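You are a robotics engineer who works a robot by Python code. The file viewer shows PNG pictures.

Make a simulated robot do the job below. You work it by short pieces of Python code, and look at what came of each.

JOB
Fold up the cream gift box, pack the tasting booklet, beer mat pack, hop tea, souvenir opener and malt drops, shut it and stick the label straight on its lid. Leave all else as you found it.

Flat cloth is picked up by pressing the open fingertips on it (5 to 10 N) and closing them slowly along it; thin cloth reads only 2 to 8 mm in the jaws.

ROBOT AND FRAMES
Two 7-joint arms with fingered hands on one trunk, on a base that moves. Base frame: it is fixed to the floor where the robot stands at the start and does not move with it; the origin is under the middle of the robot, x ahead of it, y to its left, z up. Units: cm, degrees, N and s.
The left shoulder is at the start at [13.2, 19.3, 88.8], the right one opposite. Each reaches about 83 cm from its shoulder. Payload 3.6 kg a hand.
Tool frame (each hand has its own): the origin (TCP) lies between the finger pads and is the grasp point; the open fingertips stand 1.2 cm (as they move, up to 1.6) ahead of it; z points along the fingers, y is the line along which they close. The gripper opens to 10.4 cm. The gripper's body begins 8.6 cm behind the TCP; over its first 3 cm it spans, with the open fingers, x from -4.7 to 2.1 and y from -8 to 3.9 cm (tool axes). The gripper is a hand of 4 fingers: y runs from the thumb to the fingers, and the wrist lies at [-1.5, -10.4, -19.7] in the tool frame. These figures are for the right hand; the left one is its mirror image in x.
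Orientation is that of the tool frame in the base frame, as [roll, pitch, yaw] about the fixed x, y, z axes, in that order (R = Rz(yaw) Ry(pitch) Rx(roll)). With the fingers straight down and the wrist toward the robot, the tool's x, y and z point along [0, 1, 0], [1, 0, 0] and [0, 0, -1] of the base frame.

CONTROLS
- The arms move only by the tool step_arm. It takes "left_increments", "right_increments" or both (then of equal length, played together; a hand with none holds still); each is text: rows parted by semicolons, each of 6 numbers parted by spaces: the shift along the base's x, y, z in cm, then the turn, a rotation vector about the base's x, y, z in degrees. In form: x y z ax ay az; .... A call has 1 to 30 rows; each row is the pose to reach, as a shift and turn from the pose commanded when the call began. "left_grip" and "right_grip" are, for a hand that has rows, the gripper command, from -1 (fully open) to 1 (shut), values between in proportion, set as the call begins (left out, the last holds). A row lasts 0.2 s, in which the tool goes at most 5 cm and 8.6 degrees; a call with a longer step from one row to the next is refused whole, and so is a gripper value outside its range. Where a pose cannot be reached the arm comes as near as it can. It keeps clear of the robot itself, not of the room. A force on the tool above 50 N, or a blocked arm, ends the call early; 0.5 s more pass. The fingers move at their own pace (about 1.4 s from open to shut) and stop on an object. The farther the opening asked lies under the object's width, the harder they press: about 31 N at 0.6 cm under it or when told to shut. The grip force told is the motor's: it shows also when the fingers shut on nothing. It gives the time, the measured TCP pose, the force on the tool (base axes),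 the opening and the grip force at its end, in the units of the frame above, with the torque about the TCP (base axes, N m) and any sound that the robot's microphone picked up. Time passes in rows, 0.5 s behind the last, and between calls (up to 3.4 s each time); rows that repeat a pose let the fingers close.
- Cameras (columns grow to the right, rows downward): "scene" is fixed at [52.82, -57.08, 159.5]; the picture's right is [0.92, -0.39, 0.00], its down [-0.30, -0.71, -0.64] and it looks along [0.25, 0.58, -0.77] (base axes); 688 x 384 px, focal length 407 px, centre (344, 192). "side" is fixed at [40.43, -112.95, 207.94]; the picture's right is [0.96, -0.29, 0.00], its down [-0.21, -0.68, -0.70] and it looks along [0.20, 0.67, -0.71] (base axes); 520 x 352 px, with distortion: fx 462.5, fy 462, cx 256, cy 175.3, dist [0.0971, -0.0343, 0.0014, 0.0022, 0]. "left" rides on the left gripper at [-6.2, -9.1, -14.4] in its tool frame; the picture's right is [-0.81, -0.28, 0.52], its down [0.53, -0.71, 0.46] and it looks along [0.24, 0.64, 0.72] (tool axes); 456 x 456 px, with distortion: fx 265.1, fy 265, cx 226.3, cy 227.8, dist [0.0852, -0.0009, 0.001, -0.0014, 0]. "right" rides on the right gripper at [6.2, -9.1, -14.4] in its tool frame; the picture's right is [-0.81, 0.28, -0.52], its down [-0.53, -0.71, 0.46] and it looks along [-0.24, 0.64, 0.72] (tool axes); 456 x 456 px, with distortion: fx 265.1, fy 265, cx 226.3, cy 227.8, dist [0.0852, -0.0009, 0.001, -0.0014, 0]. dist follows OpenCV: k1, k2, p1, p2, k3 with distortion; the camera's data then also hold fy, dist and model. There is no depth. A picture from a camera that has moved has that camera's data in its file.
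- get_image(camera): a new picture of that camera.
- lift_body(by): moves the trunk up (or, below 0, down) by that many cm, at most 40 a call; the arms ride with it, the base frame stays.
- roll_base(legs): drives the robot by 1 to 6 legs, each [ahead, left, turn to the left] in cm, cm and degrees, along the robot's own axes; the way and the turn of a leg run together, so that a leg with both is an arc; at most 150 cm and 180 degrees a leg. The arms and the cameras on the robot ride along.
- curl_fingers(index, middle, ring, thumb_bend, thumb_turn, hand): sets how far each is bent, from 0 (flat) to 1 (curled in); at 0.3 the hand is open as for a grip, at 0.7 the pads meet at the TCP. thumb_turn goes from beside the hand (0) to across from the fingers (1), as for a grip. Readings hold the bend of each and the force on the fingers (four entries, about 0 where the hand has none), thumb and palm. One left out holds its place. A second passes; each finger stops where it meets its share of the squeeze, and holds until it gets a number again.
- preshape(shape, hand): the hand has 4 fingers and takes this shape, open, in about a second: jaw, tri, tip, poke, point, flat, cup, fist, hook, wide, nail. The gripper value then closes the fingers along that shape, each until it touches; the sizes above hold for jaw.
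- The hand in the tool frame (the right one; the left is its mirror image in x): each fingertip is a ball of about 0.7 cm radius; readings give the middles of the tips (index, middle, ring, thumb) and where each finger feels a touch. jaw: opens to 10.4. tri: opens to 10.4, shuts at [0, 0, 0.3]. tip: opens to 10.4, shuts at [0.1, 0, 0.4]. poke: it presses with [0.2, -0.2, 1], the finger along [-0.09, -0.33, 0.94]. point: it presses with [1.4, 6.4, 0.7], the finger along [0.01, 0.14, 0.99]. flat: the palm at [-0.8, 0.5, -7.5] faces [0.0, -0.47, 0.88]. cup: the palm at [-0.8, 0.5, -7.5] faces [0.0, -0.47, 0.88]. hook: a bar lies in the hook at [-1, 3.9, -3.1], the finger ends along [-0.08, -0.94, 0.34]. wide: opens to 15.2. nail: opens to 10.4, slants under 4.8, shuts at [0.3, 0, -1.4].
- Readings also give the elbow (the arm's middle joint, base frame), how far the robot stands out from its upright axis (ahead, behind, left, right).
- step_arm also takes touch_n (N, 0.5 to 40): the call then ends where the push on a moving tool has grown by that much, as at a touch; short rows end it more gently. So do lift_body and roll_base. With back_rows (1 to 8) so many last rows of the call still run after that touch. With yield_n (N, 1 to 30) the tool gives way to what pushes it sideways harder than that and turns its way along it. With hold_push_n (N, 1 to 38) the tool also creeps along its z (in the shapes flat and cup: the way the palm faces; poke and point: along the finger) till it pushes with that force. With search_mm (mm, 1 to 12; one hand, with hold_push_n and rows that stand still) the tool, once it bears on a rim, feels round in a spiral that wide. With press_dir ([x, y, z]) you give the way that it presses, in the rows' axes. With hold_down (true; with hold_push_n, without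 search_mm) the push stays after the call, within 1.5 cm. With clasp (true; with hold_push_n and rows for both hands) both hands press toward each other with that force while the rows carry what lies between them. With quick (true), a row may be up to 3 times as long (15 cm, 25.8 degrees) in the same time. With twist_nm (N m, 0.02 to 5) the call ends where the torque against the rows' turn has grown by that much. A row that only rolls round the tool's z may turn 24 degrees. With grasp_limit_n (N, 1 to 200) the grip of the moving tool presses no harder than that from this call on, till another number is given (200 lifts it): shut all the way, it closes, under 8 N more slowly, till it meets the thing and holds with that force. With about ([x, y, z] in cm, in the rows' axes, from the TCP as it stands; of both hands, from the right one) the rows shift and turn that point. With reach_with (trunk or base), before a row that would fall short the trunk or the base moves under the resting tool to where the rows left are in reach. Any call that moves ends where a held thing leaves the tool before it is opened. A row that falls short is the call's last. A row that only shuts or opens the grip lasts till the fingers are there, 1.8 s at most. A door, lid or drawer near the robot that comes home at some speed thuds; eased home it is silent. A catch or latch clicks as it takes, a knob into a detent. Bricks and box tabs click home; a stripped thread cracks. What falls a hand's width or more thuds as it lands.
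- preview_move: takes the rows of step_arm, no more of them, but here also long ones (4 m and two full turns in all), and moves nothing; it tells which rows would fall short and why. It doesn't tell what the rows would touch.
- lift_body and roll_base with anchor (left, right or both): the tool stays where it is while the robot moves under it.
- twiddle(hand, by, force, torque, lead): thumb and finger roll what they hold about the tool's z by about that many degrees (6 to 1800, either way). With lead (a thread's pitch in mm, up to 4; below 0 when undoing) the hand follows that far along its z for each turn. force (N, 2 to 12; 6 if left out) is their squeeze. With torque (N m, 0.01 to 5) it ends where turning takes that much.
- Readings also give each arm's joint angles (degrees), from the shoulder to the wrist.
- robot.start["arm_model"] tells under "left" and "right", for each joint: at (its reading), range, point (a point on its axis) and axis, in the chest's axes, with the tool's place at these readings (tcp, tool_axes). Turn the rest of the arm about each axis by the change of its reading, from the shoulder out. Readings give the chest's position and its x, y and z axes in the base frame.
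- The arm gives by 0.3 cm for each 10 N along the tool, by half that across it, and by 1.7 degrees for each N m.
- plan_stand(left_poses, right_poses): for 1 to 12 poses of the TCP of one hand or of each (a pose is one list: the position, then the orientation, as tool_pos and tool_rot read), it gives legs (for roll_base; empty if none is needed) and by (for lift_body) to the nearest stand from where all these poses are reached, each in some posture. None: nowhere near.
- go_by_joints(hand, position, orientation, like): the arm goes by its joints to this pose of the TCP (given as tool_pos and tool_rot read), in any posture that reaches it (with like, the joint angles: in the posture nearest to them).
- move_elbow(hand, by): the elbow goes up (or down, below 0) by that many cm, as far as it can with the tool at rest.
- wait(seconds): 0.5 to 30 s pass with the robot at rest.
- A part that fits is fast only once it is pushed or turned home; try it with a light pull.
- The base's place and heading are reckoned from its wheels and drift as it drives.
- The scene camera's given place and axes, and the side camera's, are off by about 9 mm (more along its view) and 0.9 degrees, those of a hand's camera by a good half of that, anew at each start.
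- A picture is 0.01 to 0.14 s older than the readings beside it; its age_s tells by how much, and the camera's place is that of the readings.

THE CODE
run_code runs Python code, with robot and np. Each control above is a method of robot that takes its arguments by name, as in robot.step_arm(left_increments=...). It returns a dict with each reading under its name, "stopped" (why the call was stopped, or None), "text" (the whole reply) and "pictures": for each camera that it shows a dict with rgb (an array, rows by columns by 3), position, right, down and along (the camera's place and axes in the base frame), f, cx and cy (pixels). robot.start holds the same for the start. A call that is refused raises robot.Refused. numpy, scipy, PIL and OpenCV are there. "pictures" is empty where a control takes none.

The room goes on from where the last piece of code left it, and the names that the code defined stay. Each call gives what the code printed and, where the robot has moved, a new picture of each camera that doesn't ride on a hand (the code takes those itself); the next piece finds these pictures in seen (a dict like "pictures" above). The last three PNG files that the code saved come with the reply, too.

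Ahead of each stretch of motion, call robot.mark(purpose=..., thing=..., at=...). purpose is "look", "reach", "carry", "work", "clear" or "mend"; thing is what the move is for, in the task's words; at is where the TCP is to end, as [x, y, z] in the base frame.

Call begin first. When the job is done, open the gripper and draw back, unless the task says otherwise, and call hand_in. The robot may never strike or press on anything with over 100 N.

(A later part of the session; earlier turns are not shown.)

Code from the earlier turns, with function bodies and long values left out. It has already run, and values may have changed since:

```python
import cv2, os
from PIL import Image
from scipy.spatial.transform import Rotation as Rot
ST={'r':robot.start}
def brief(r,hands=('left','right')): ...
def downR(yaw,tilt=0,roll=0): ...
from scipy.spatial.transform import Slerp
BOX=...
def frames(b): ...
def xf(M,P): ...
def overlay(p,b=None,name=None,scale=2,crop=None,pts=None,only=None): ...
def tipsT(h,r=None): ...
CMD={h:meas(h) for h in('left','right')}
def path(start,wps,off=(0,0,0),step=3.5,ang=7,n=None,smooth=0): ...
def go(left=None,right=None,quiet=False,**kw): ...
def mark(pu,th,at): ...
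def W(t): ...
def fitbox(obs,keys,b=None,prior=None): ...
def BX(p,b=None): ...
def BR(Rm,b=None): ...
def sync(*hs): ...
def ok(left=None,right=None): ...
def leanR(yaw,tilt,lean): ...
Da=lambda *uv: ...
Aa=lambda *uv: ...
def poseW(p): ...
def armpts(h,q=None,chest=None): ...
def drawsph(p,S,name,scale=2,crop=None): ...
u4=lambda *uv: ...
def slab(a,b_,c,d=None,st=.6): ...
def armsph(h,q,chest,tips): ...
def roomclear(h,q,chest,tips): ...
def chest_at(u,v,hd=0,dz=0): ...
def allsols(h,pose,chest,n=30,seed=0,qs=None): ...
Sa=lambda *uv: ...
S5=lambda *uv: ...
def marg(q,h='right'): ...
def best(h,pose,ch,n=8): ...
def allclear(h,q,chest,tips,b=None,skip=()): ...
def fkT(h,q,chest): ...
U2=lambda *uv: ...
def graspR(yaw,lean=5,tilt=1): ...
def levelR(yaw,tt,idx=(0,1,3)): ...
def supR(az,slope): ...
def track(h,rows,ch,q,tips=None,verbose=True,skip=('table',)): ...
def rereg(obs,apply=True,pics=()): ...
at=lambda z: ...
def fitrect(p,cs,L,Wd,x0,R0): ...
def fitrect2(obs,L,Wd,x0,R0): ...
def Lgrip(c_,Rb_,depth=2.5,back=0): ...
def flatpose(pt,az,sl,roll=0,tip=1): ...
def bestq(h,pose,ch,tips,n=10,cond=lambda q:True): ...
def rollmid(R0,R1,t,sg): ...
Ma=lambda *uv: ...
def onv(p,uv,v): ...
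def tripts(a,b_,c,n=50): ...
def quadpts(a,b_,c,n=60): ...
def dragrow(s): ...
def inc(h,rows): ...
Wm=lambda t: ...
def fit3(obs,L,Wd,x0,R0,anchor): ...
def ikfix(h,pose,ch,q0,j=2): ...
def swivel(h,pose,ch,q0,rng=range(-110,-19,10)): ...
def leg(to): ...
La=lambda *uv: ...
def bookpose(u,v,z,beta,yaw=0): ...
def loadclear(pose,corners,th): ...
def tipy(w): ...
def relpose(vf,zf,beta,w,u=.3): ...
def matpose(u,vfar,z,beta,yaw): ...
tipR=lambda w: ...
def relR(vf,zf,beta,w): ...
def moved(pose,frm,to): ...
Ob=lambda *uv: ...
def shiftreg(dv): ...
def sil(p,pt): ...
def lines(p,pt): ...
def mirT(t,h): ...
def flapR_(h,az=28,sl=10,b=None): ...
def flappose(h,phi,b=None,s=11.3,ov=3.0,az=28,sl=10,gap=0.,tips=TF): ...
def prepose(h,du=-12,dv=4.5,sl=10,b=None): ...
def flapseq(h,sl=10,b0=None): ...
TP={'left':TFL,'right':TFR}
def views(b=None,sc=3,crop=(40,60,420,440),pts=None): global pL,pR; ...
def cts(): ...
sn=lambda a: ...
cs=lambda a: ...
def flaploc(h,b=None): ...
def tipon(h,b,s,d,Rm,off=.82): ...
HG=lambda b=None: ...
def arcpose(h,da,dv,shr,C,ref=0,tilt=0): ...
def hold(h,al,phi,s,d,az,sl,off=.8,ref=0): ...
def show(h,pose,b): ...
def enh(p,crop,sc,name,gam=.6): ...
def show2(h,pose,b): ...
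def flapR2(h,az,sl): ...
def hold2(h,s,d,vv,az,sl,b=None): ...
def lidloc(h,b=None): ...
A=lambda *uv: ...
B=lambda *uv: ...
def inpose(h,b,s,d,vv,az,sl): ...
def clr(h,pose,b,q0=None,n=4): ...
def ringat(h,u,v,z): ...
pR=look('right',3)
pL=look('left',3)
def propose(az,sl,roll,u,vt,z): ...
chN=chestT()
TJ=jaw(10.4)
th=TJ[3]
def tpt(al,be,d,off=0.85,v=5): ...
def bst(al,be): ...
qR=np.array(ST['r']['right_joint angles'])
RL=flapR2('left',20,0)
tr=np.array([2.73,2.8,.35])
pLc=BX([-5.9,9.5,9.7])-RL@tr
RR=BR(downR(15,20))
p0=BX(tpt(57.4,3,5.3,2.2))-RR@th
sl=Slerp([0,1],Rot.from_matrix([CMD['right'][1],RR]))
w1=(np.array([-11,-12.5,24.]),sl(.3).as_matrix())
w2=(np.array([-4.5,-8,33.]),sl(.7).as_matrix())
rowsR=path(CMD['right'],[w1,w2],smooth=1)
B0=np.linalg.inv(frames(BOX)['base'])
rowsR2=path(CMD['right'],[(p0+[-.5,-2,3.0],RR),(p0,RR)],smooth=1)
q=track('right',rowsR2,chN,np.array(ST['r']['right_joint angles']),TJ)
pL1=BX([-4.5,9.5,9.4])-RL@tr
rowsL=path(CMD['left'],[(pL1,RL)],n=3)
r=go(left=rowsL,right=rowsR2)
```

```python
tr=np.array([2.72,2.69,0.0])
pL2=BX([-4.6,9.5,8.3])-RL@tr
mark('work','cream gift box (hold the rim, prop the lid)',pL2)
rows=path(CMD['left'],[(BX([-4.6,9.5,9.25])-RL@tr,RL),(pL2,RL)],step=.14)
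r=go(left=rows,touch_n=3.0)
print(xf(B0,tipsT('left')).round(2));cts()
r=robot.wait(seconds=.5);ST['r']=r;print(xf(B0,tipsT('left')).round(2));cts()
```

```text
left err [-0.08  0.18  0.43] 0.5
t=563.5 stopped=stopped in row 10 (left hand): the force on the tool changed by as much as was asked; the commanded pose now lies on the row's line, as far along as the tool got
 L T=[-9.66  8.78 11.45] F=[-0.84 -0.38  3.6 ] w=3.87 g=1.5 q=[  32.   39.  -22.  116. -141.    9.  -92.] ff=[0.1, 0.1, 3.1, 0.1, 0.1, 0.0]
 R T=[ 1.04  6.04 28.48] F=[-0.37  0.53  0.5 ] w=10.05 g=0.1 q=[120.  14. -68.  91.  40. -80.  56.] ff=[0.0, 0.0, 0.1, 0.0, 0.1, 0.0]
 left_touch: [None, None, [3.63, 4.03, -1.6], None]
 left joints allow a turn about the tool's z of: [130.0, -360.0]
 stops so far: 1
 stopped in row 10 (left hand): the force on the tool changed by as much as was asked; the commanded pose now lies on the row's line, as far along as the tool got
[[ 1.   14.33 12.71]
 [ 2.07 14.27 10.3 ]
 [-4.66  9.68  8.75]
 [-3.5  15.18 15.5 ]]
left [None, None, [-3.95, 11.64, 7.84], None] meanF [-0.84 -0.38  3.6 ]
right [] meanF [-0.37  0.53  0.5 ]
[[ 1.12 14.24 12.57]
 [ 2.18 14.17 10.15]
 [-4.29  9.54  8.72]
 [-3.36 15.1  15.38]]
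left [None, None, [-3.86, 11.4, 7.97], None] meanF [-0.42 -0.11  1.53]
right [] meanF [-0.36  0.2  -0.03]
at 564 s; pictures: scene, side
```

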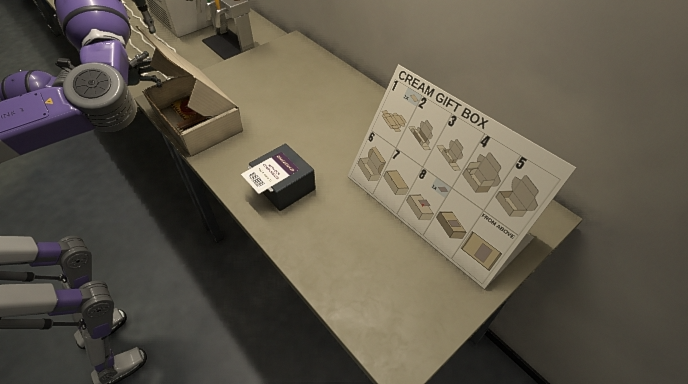

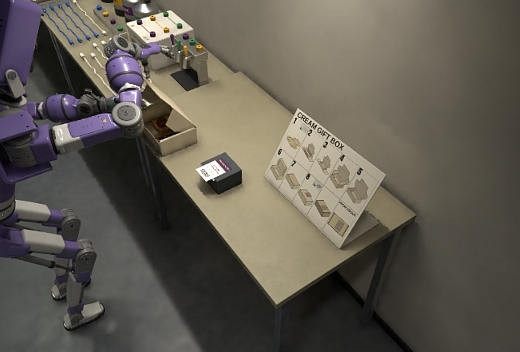

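```python
print(r['left_bend'],r['left_fingertips'],r['left_finger forces'])
sync('left')
p,Rm=CMD['left']
r=go(left=[(p+[0,0,-.15],Rm),(p+[0,0,-.3],Rm),(p+[0,0,-.3],Rm),(p+[0,0,-.3],Rm)])
print(r['left_bend'],r['left_fingertips']);print(xf(B0,tipsT('left')).round(2));cts()
```

```text
[0.0, 0.0, 0.53, 0.33, 0.05] [[-1.2, 9.64, -2.39], [1.22, 10.61, -1.97], [2.64, 2.93, 0.14], [-4.03, 5.74, -4.73]] [0.0, 0.1, 1.2, 0.1, 0.0, 0.1]
   left err [0.05 0.16 0.27] 0.3
t=565.4 stopped=None
 L T=[-9.51  8.86 11.32] F=[1.81 0.82 6.1 ] w=3.87 g=3.2 q=[  32.   39.  -22.  116. -141.    8.  -92.] ff=[0.1, 0.0, 6.0, 0.1, 0.0, 0.1]
 R T=[ 1.07  6.08 28.47] F=[-0.17 -0.58  0.3 ] w=10.05 g=0.0 q=[120.  14. -68.  91.  40. -80.  56.]
 left_mean force: [0.33, 0.15, 4.07]
 left_touch: [None, None, [3.44, 3.75, -1.49], None]
 right_mean force: [-0.34, 0.23, -0.24]
 left joints allow a turn about the tool's z of: [130.0, -360.0]
 stops so far: 1
[0.0, 0.0, 0.55, 0.33, 0.05] [[-1.2, 9.64, -2.39], [1.22, 10.61, -1.97], [2.72, 2.57, 0.17], [-4.03, 5.74, -4.73]]
[[ 1.16 14.39 12.59]
 [ 2.24 14.33 10.18]
 [-4.56  9.56  8.62]
 [-3.33 15.25 15.38]]
left [None, None, [-4.02, 11.52, 7.91], None] meanF [0.36 0.05 4.07]
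right [] meanF [-0.26  0.32 -0.24]
at 565 s; pictures: scene, side
```

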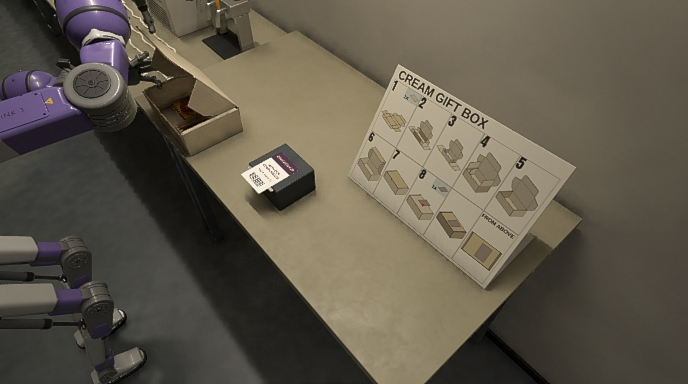

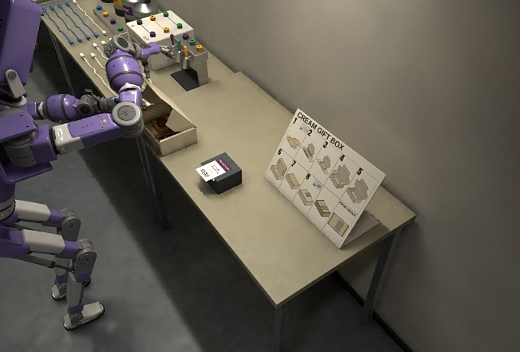

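```python
th=np.array([0,-5.93,.1])
def thp(al,be,d=5.4,off=.85,v=5,Rm=None):
    Rm=RR if Rm is None else Rm
    return BX(tpt(al,be,d,off,v))-Rm@th,Rm
sync('right')
wp=[thp(57,3,5.3,1.0),thp(53,3),thp(49,3),thp(45,4),thp(44.5,12),thp(44,22),thp(44,30)]
mark('work','cream gift box (fold the tuck flap)',thp(44,98)[0])
rows=path(CMD['right'],wp,step=.55)
r=go(right=rows+[rows[-1]]*1,touch_n=9)
print(r['left_bend'],r['left_fingertips']);print(xf(B0,tipsT('left'))[2].round(2),xf(B0,tipsT('right'))[3].round(2));cts()
views(bst(44,30),pts=np.vstack([tipsT('left'),tipsT('right')]))
```

```text
right err [-0.1  -0.07  0.03] 0.3
t=569.6 stopped=None
 L T=[-9.6   8.93 11.48] F=[-0.44  2.74  8.5 ] w=3.87 g=12.6 q=[  32.   39.  -22.  116. -141.    8.  -93.] ff=[0.0, 0.0, 24.7, 0.1, 0.0, 0.0]
 R T=[-5.4   6.25 22.64] F=[ 2.45 -0.52  4.7 ] w=9.75 g=0.1 q=[113.  18. -72. 109.  34. -87.  67.] ff=[0.0, 0.0, 0.1, 0.0, 5.3, 0.0]
 left_touch: [None, None, [3.19, 3.63, -1.12], None]
 right_touch: [None, None, None, [0.4, -6.9, 0.33]]
 right joints allow a turn about the tool's z of: [120.0, -180.0]
 stops so far: 1
[0.0, 0.0, 0.58, 0.33, 0.05] [[-1.2, 9.64, -2.39], [1.22, 10.61, -1.97], [2.83, 2.24, 0.23], [-4.03, 5.74, -4.73]]
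[-4.93  9.48  8.69] [-8.23  4.98 20.59]
left [None, None, [-4.09, 11.23, 8.35], None] meanF [-0.44  2.74  8.5 ]
right [None, None, None, [-9.12, 5.12, 19.98]] meanF [ 2.45 -0.52  4.7 ]
at 570 s; pictures: scene, side, a.png, b.png
```

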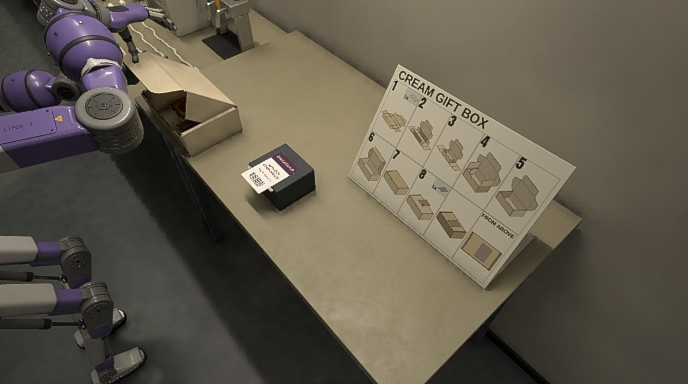

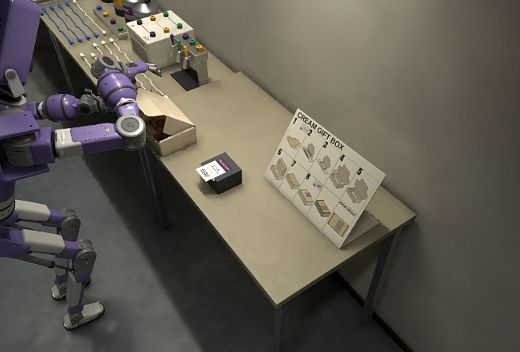

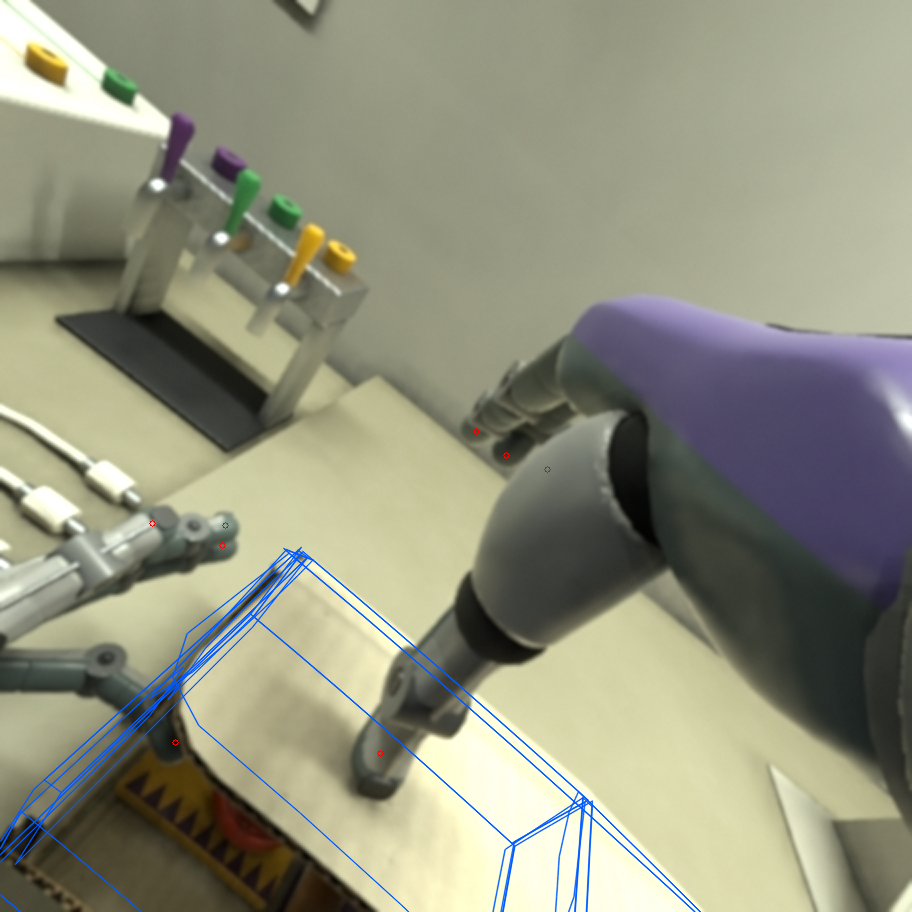

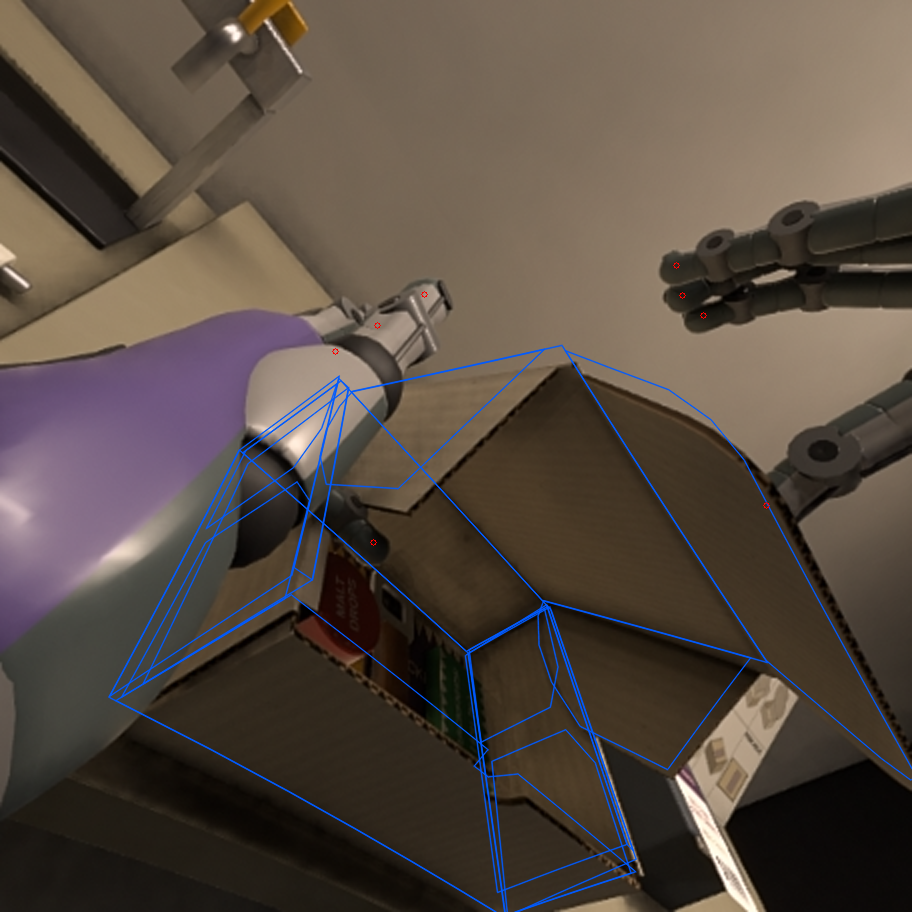

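```python
Image.fromarray(cv2.resize(pR['rgb'][250:456,0:380],None,fx=3,fy=3,interpolation=cv2.INTER_CUBIC)).save('a.png')
Image.fromarray(np.clip(cv2.resize(pL['rgb'][150:456,60:456],None,fx=3,fy=3,interpolation=cv2.INTER_CUBIC).astype(float)*1.8,0,255).astype(np.uint8)).save('b.png')
```

```text
at 570 s; pictures: a.png, b.png
```

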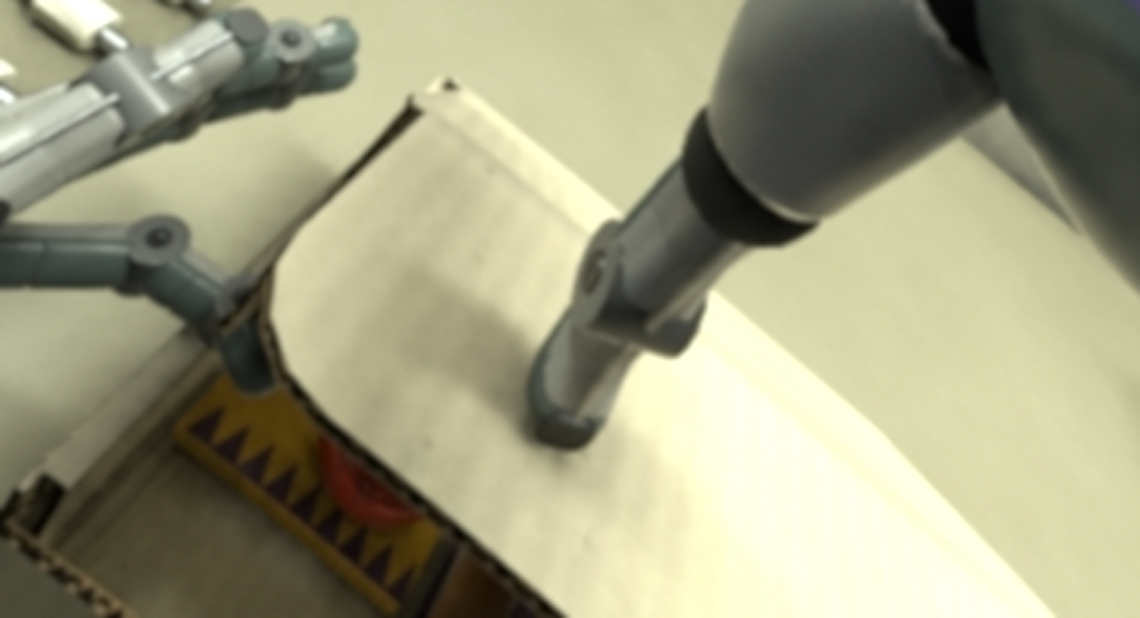

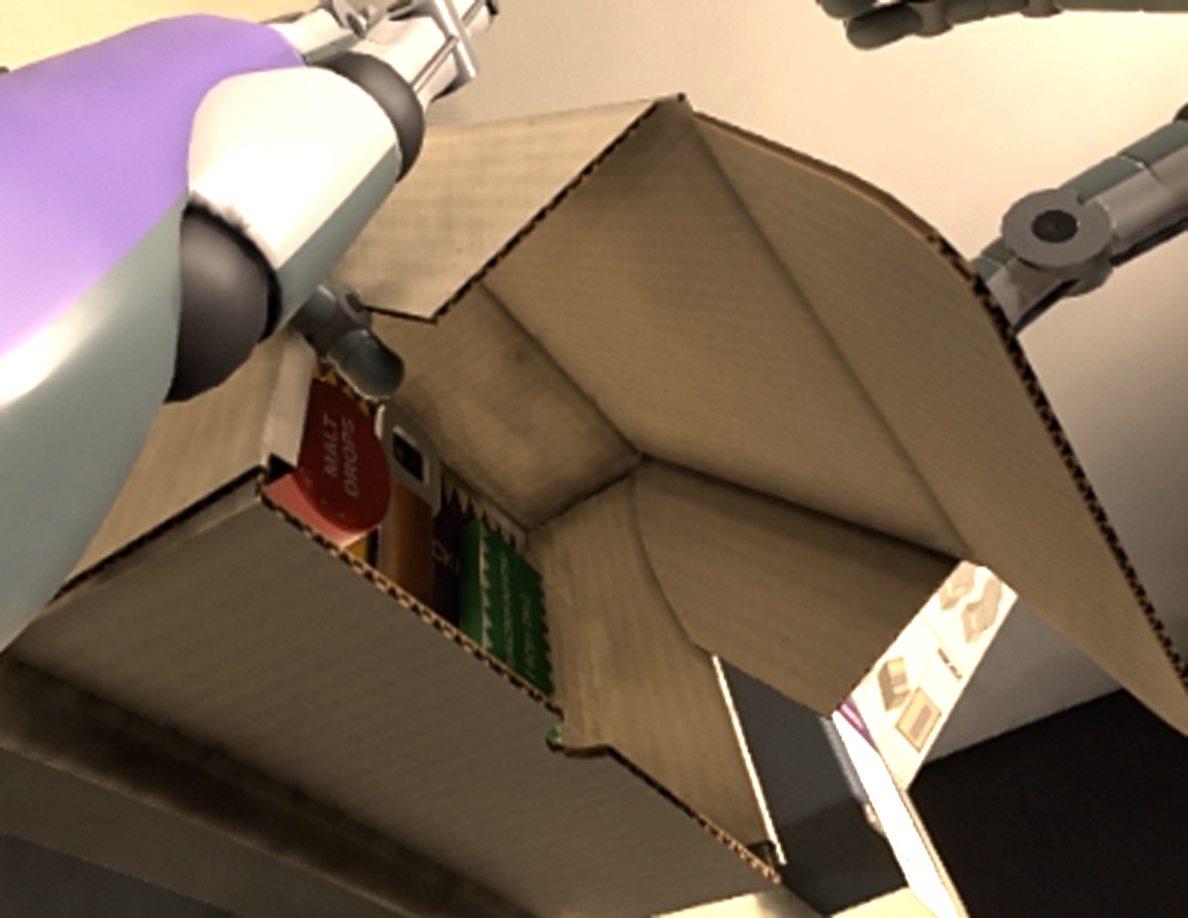

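```python
uR=lambda x,y:np.array([(x+.5)/3-.5,(y+.5)/3-.5+250]);uL=lambda x,y:np.array([(x+.5)/3-.5+60,(y+.5)/3-.5+150])
obsL=[(pL,'lid',[31.2,10.95],uL(684,101)),(pL,'flapL',[28.05,17.9],uL(437,319)),(pL,'lid',[31.2,-10.95],uL(975,561)),(pL,'flapR',[28.05,-17.9],uL(832,715)),
(pL,'front',[-15.75,11.8],uL(262,495)),(pL,'front',[-15.75,-11.8],uL(778,880)),(pL,'front',[-15.75,-1.1],uL(610,750)),(pL,'lid',[15.8,-10.95],uL(640,457)),
(pL,'tuck',[[38.5,-8.9],[38.5,8.9]],uL(1050,420)),(pL,'tuck',[[38.5,-8.9],[38.5,8.9]],uL(1160,635))]
obsR=[(pR,'tuck',[[38.5,-8.9],[38.5,8.9]],uR(340,438)),(pR,'tuck',[[38.5,-8.9],[38.5,8.9]],uR(550,608)),(pR,'lid',[31.2,10.95],uR(412,98)),(pR,'front',[-15.75,11.8],uR(3,520)),(pR,'front',[[-15.75,11.8],[-15.75,1.1]],uR(115,610))]
b1=fitbox(obsL,['u','v','yaw','lid','tuck'],bst(43,25))
b2=fitbox(obsL+obsR,['u','v','yaw','lid','tuck'],bst(43,25))
b3=fitbox(obsR,['u','v','lid','tuck'],b1)
print(180-b2['back']-b2['lid'])
overlay(pR,b2,'a.png',2);overlay(pL,b2,'b.png',2);
```

```text
{'u': -3.5, 'v': -0.4, 'yaw': -0.4, 'lid': 44.9, 'tuck': 30.1} res [-0.3 -2.6 -2.2  0.3  2.5 -0.9  0.3  2.2  1.3  0.4  2.5 -0.4  0.7 -1.1 -1.5  0.  -0.2  0.3]
{'u': -3.4, 'v': -0.5, 'yaw': -0.5, 'lid': 44.7, 'tuck': 29.8} res [-0.3 -3.8 -1.2 -1.5  2.2 -2.2  0.5  1.   1.9 -1.5  2.2 -1.5  0.5 -2.6 -1.5 -0.2  1.1  1.4 -0.4 -2.2  2.5  0.2  0.4  1.5 -0.2]
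{'u': -3.3, 'v': -0.4, 'lid': 45.0, 'tuck': 28.2} res [ 0.8 -0.8  0.2  0.2 -0.7  0.3 -0.8]
44.43261449223884
at 570 s; pictures: a.png, b.png
```

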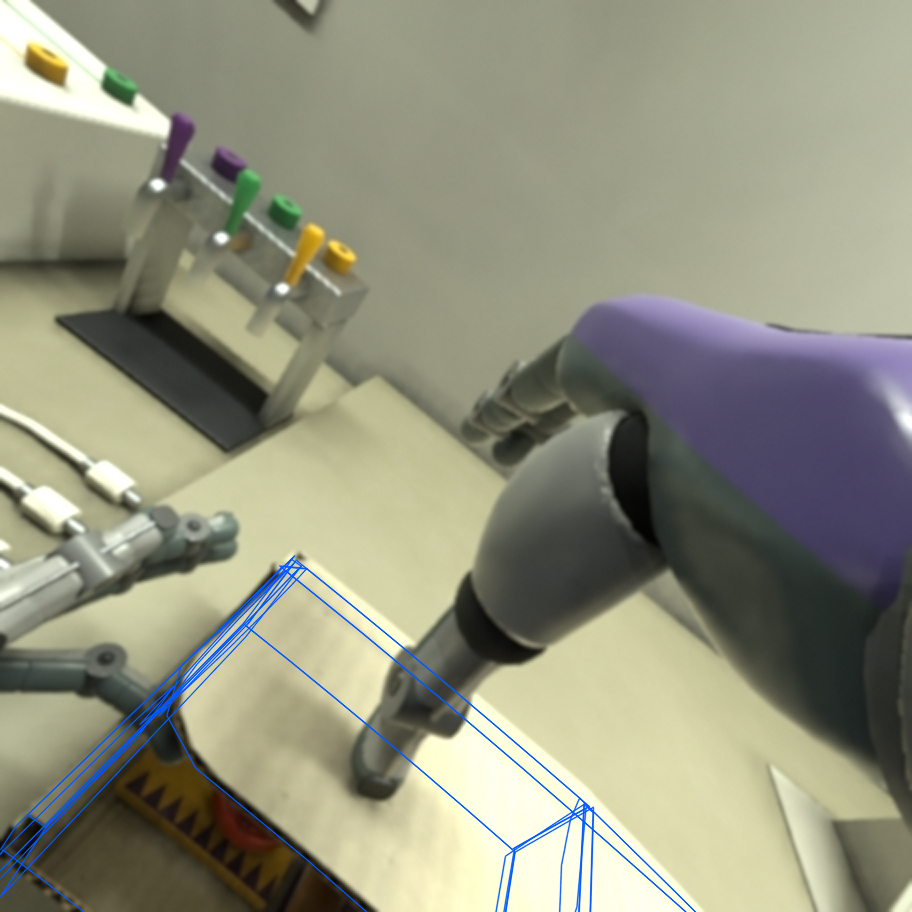

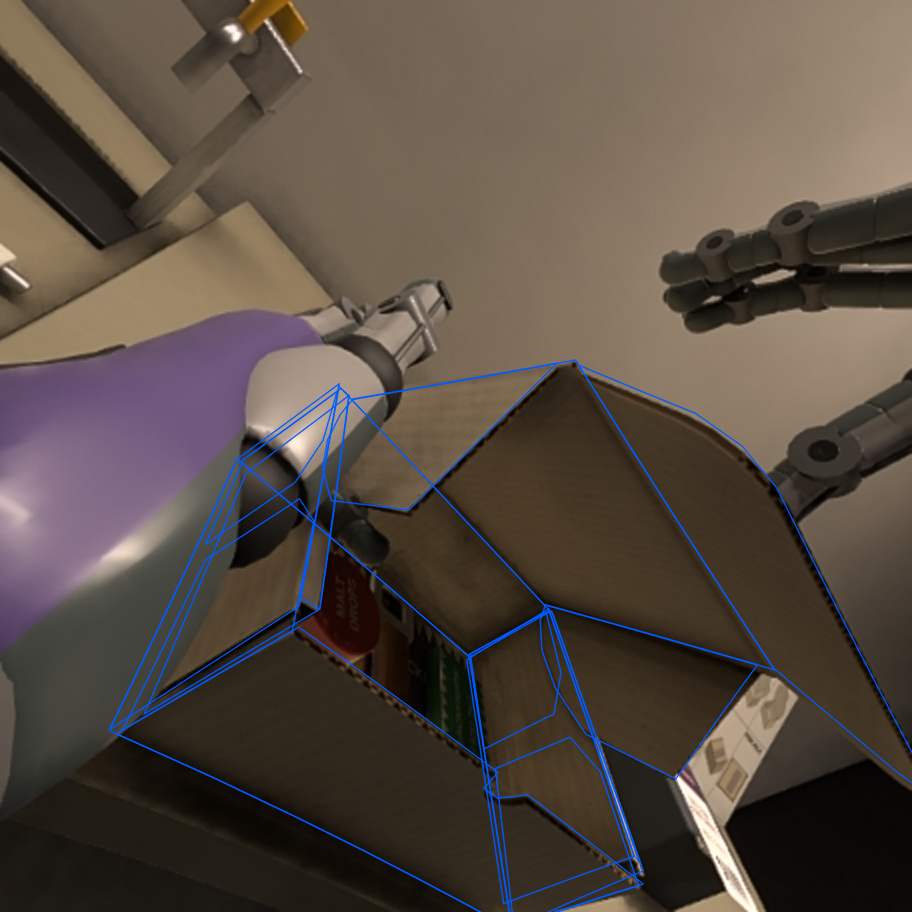

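```python
BOX.update(u=-3.35,v=-0.42,yaw=-0.5,lid=44.8,tuck=29)
def loc(X): return xf(np.linalg.inv(frames(BOX)['base']),X)
def thstate(b=None):
    L=xf(np.linalg.inv(frames(b or BOX)['tuck']),tipsT('right')[3])[0];return np.array([L[0]-31.2,-L[2],L[1]]).round(2)
print(thstate(),loc(tipsT('right')[3]))
wp=[thp(44.3,38,5.0),thp(44.3,48,5.1),thp(44.3,58,5.2),thp(44.3,67,5.3),thp(44.3,76,5.3)]
rows=path(CMD['right'],wp,step=.5)
r=go(right=rows+[rows[-1]]*1,touch_n=7)
print(r['left_bend'],loc(tipsT('left'))[2].round(2),loc(tipsT('right'))[3].round(2));cts()
views(bst(44.3,76),pts=np.vstack([tipsT('left'),tipsT('right')]))
```

```text
[4.9  0.9  5.41] [[-7.5   5.41 20.59]]
   right err [-0.03  0.02  0.16] 0.3
t=574.1 stopped=None
 L T=[-9.62  8.75 11.27] F=[-0.33  2.39  6.1 ] w=3.87 g=10.4 q=[  32.   39.  -22.  116. -141.    8.  -93.] ff=[0.0, 0.1, 20.5, 0.0, 0.0, 0.1]
 R T=[-5.92  5.93 18.64] F=[1.57 1.41 5.5 ] w=9.75 g=0.0 q=[108.  20. -74. 112.  28. -86.  69.] ff=[0.0, 0.1, 0.1, 0.0, 4.5, 0.0]
 left_touch: [None, None, [3.46, 3.51, -1.16], None]
 right_touch: [None, None, None, [-0.13, -6.14, 0.53]]
 right joints allow a turn about the tool's z of: [110.0, -210.0]
 stops so far: 1
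[0.0, 0.0, 0.57, 0.33, 0.05] [-4.12  9.63  8.47] [-8.15  4.86 16.54]
left [None, None, [-3.36, 11.35, 7.85], None] meanF [-0.33  2.39  6.1 ]
right [None, None, None, [-8.04, 4.9, 16.06]] meanF [1.57 1.41 5.5 ]
at 574 s; pictures: scene, side, a.png, b.png
```

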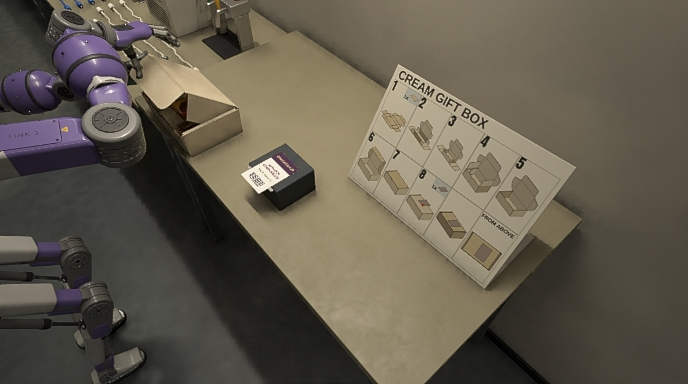

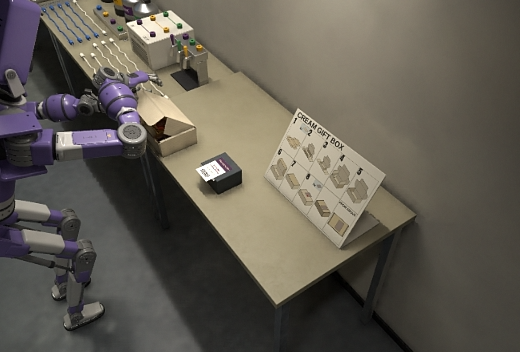

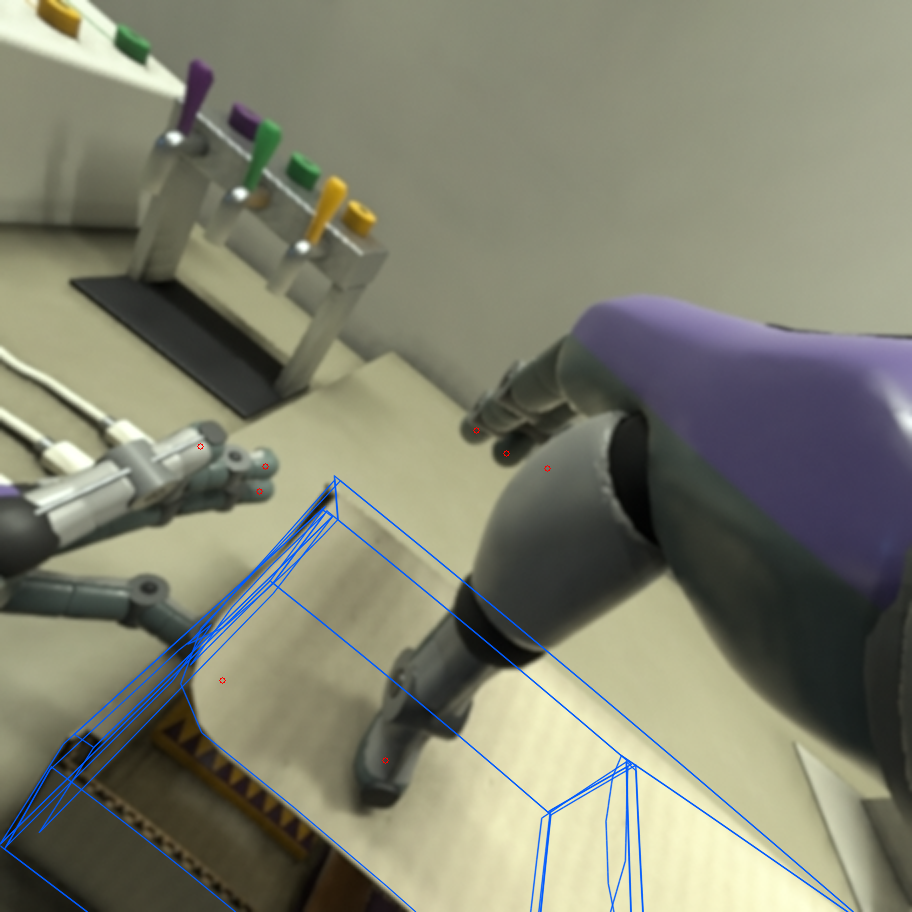

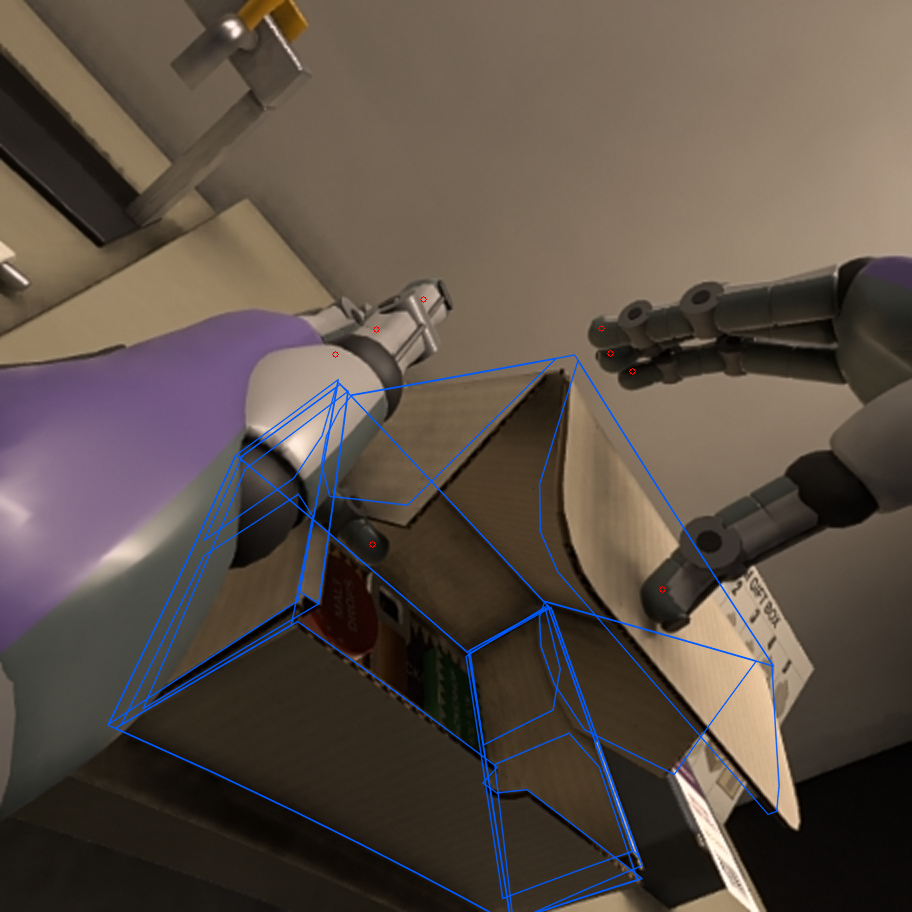

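```python
TE=[[38.5,-8.9],[38.5,8.9]]
obsL=[(pL,'lid',[31.2,10.95],U2(564,371)),(pL,'flapL',[28.05,17.9],U2(406,527)),(pL,'flapR',[28.05,-17.9],U2(668,778)),
(pL,'front',[-15.75,11.8],U2(296,627)),(pL,'front',[-15.75,-11.8],U2(636,884)),(pL,'front',[-15.75,-1.1],U2(526,795)),(pL,'lid',[15.8,-10.95],U2(547,604)),
(pL,'tuck',TE,U2(610,620)),(pL,'tuck',TE,U2(740,772))]
obsR=[(pR,'tuck',TE,U2(230,752)),(pR,'tuck',TE,U2(400,897)),(pR,'lid',[31.2,10.95],U2(332,487)),(pR,'front',[-15.75,11.8],U2(55,762)),(pR,'front',[[-15.75,11.8],[-15.75,1.1]],U2(220,893))]
b2=fitbox(obsL+obsR,['u','v','yaw','lid','tuck'],bst(43,70))
print(180-b2['back']-b2['lid'],thstate(b2))
b1=fitbox(obsL,['u','v','yaw','lid','tuck'],bst(43,70));print(thstate(b1))
overlay(pR,b2,'a.png',2);overlay(pL,b2,'b.png',2);
```

```text
{'u': -3.3, 'v': -0.6, 'yaw': -1.1, 'lid': 45.3, 'tuck': 71.7} res [  4.5  -6.5  -0.2 -10.4   2.8   0.1   1.5  -4.5   3.5  -1.5   0.6  -2.7  -1.2  -0.5   0.3  -0.3  -2.7  -3.    1.7  -4.    0.8   0.5   0.7]
43.79860695340286 [5.36 0.81 4.91]
{'u': -3.5, 'v': -0.5, 'yaw': -0.4, 'lid': 47.1, 'tuck': 65.1} res [ 2.4 -0.3 -5.5 -3.3 -0.3  3.6  0.7  0.2  3.9 -0.5  1.2 -0.  -1.7 -0.7  0.1 -0.1]
[4.72 0.45 4.91]
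at 574 s; pictures: a.png, b.png
```

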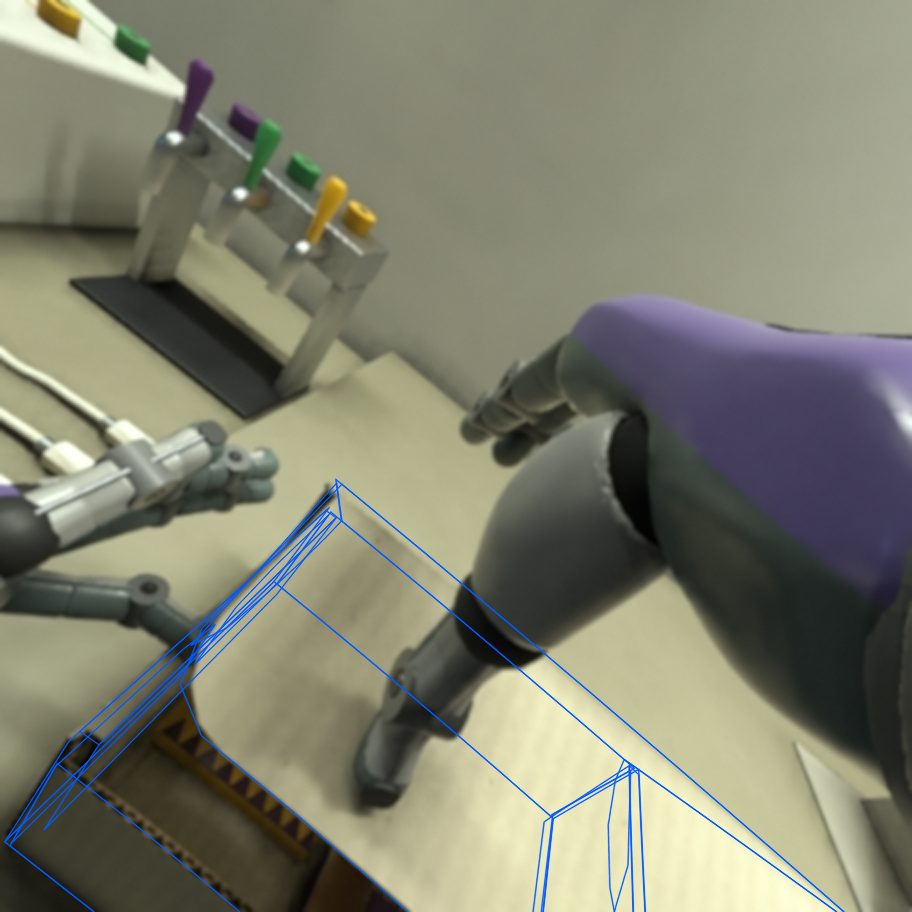

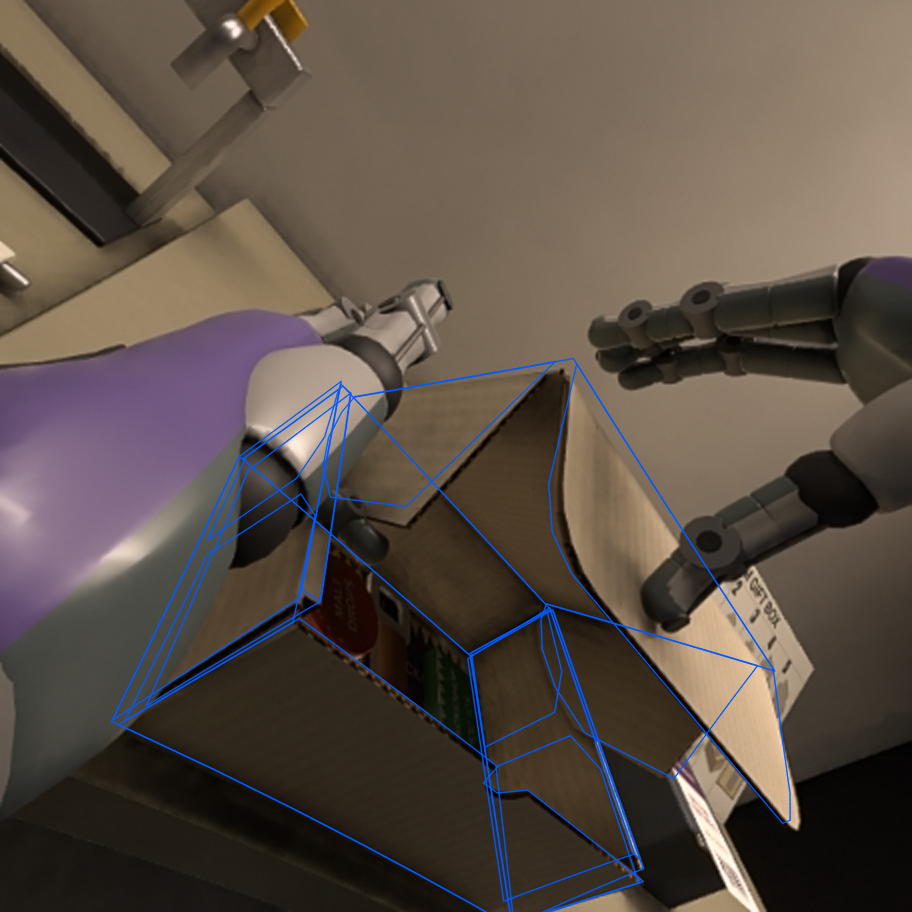

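```python
b2=fitbox(obsL+obsR,['u','v','yaw','lid','tuck','flapL','flapR','back','front','roll'],bst(43,70),prior={'back':(90.9,1),'front':(86.3,1),'roll':(0,.5),'flapR':(88,1)})
print(180-b2['back']-b2['lid'],thstate(b2))
overlay(pR,b2,'a.png',2);overlay(pL,b2,'b.png',2);
enh(pL,(120,170,330,360),4,'c.png')
```

```text
{'u': -3.0, 'v': -0.7, 'yaw': -1.6, 'lid': 47.3, 'tuck': 67.7, 'flapL': 93.5, 'flapR': 87.7, 'back': 90.3, 'front': 83.7, 'roll': -0.4} res [-0.8 -4.4  1.5 -4.5 -0.  -0.8  0.8 -3.9  4.9  0.4  0.8 -1.7 -0.6 -1.5  0.   0.2 -1.8 -2.7  1.2 -1.7  2.   0.9  1.1 -0.6 -2.6 -0.8 -0.3]
42.41199283124154 [5.42 0.92 4.89]
at 574 s; pictures: a.png, b.png, c.png
```

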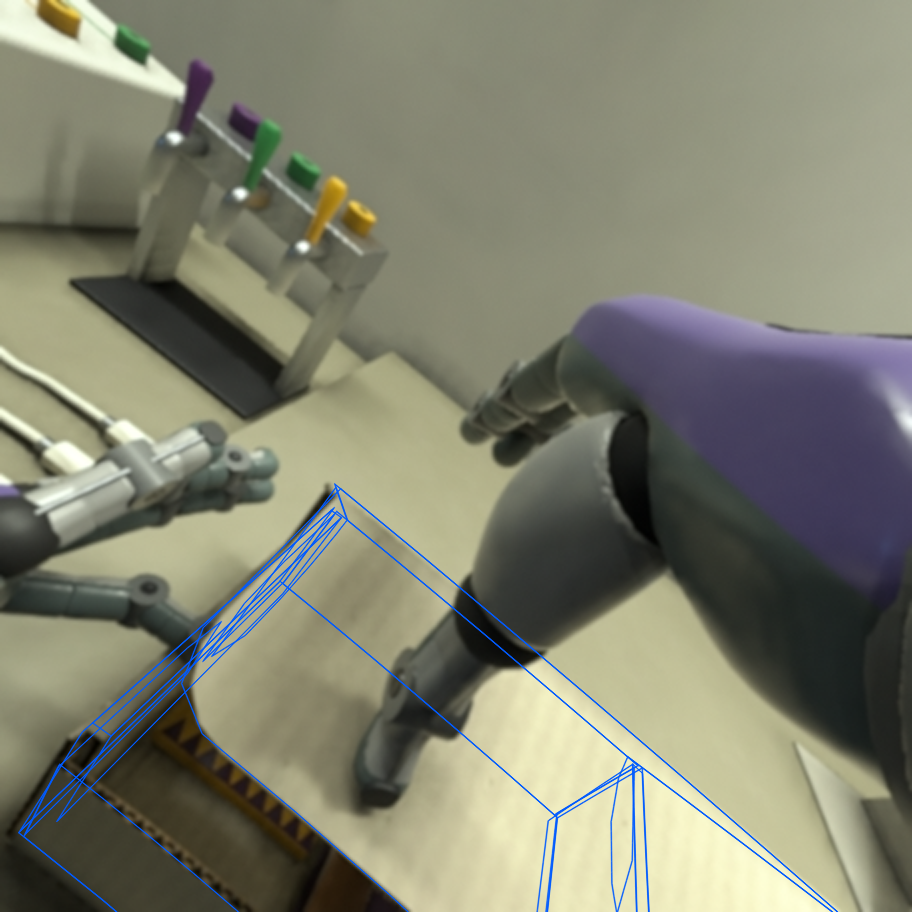

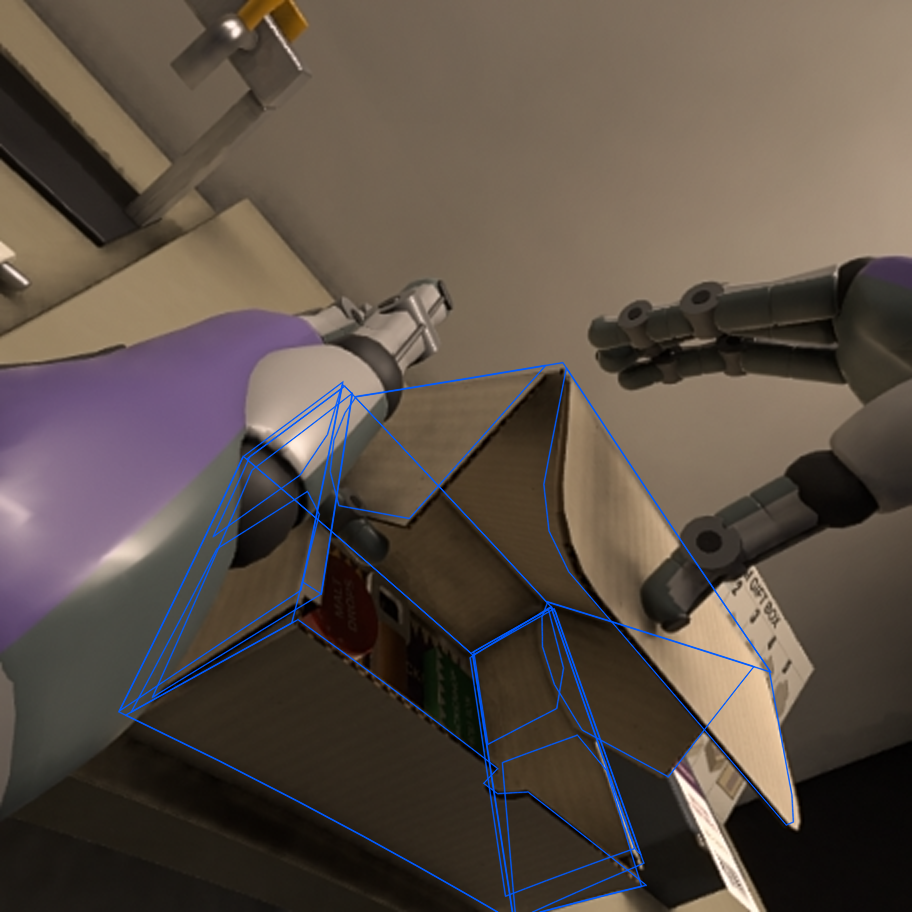

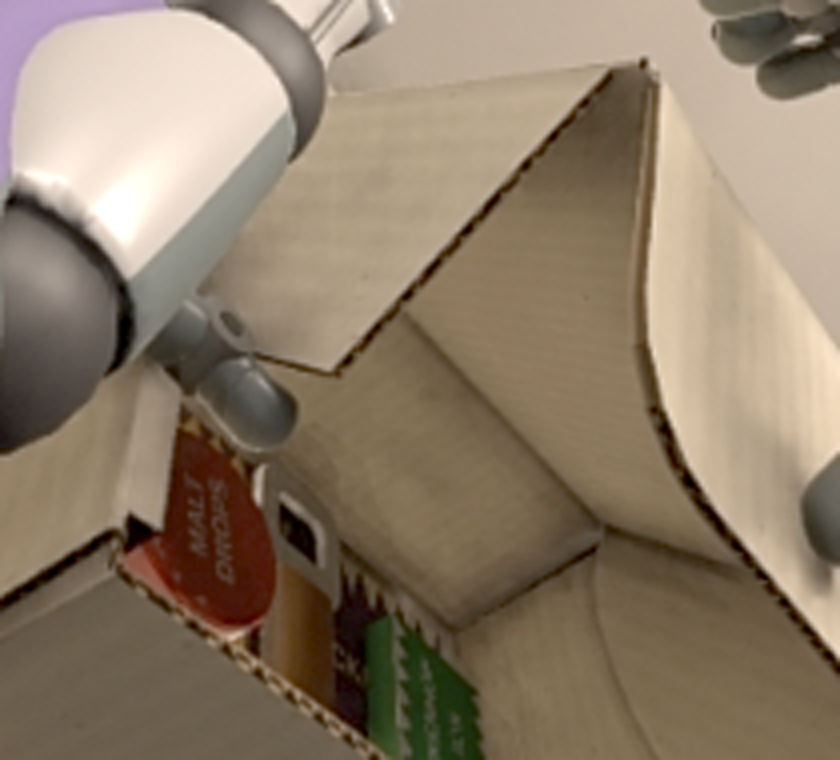

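```python
BOX.update(u=-3.25,v=-0.55,yaw=-1.0,lid=180-90.9-42.3,tuck=67.5)
print(thstate(),loc(tipsT('right')[3]),tpt(42.3,67.5,5.2,.7))
wp=[thp(42.3,76,5.2,.7),thp(42.3,84,5.3,.7),thp(42.3,92,5.3,.65)]
rows=path(CMD['right'],wp,step=.4)
r=go(right=rows+[rows[-1]]*2,touch_n=6)
print(r['left_bend'],loc(tipsT('left'))[2].round(2),loc(tipsT('right'))[3].round(2));cts()
views(bst(42.3,91),pts=np.vstack([tipsT('left'),tipsT('right')]))
```

```text
[5.08 0.74 4.91] [[-8.3   4.91 16.54]] [-8.39  5.   16.44]
   right err [-0.07 -0.06  0.03] 0.2
t=576.4 stopped=None
 L T=[-9.63  8.74 11.31] F=[0.25 1.18 5.6 ] w=3.87 g=7.4 q=[  32.   39.  -22.  116. -141.    8.  -92.] ff=[0.0, 0.0, 14.9, 0.0, 0.1, 0.0]
 R T=[-5.15  5.77 16.56] F=[0.63 0.02 3.6 ] w=9.95 g=0.1 q=[107.  20. -76. 110.  27. -83.  70.] ff=[0.0, 0.0, 0.0, 0.0, 3.5, 0.0]
 left_mean force: [-0.14, 1.66, 5.57]
 left_touch: [None, None, [3.52, 3.47, -1.26], None]
 right_mean force: [-0.46, 0.09, 4.81]
 right_touch: [None, None, None, [0.01, -6.3, 0.43]]
 right joints allow a turn about the tool's z of: [120.0, -210.0]
 stops so far: 1
[0.0, 0.0, 0.57, 0.33, 0.05] [-4.18  9.8   8.39] [-8.02  4.81 14.58]
left [None, None, [-3.64, 11.52, 7.83], None] meanF [0.34 1.63 5.57]
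right [None, None, None, [-7.62, 4.9, 14.02]] meanF [-0.42  0.22  4.81]
at 576 s; pictures: scene, side, a.png, b.png
```

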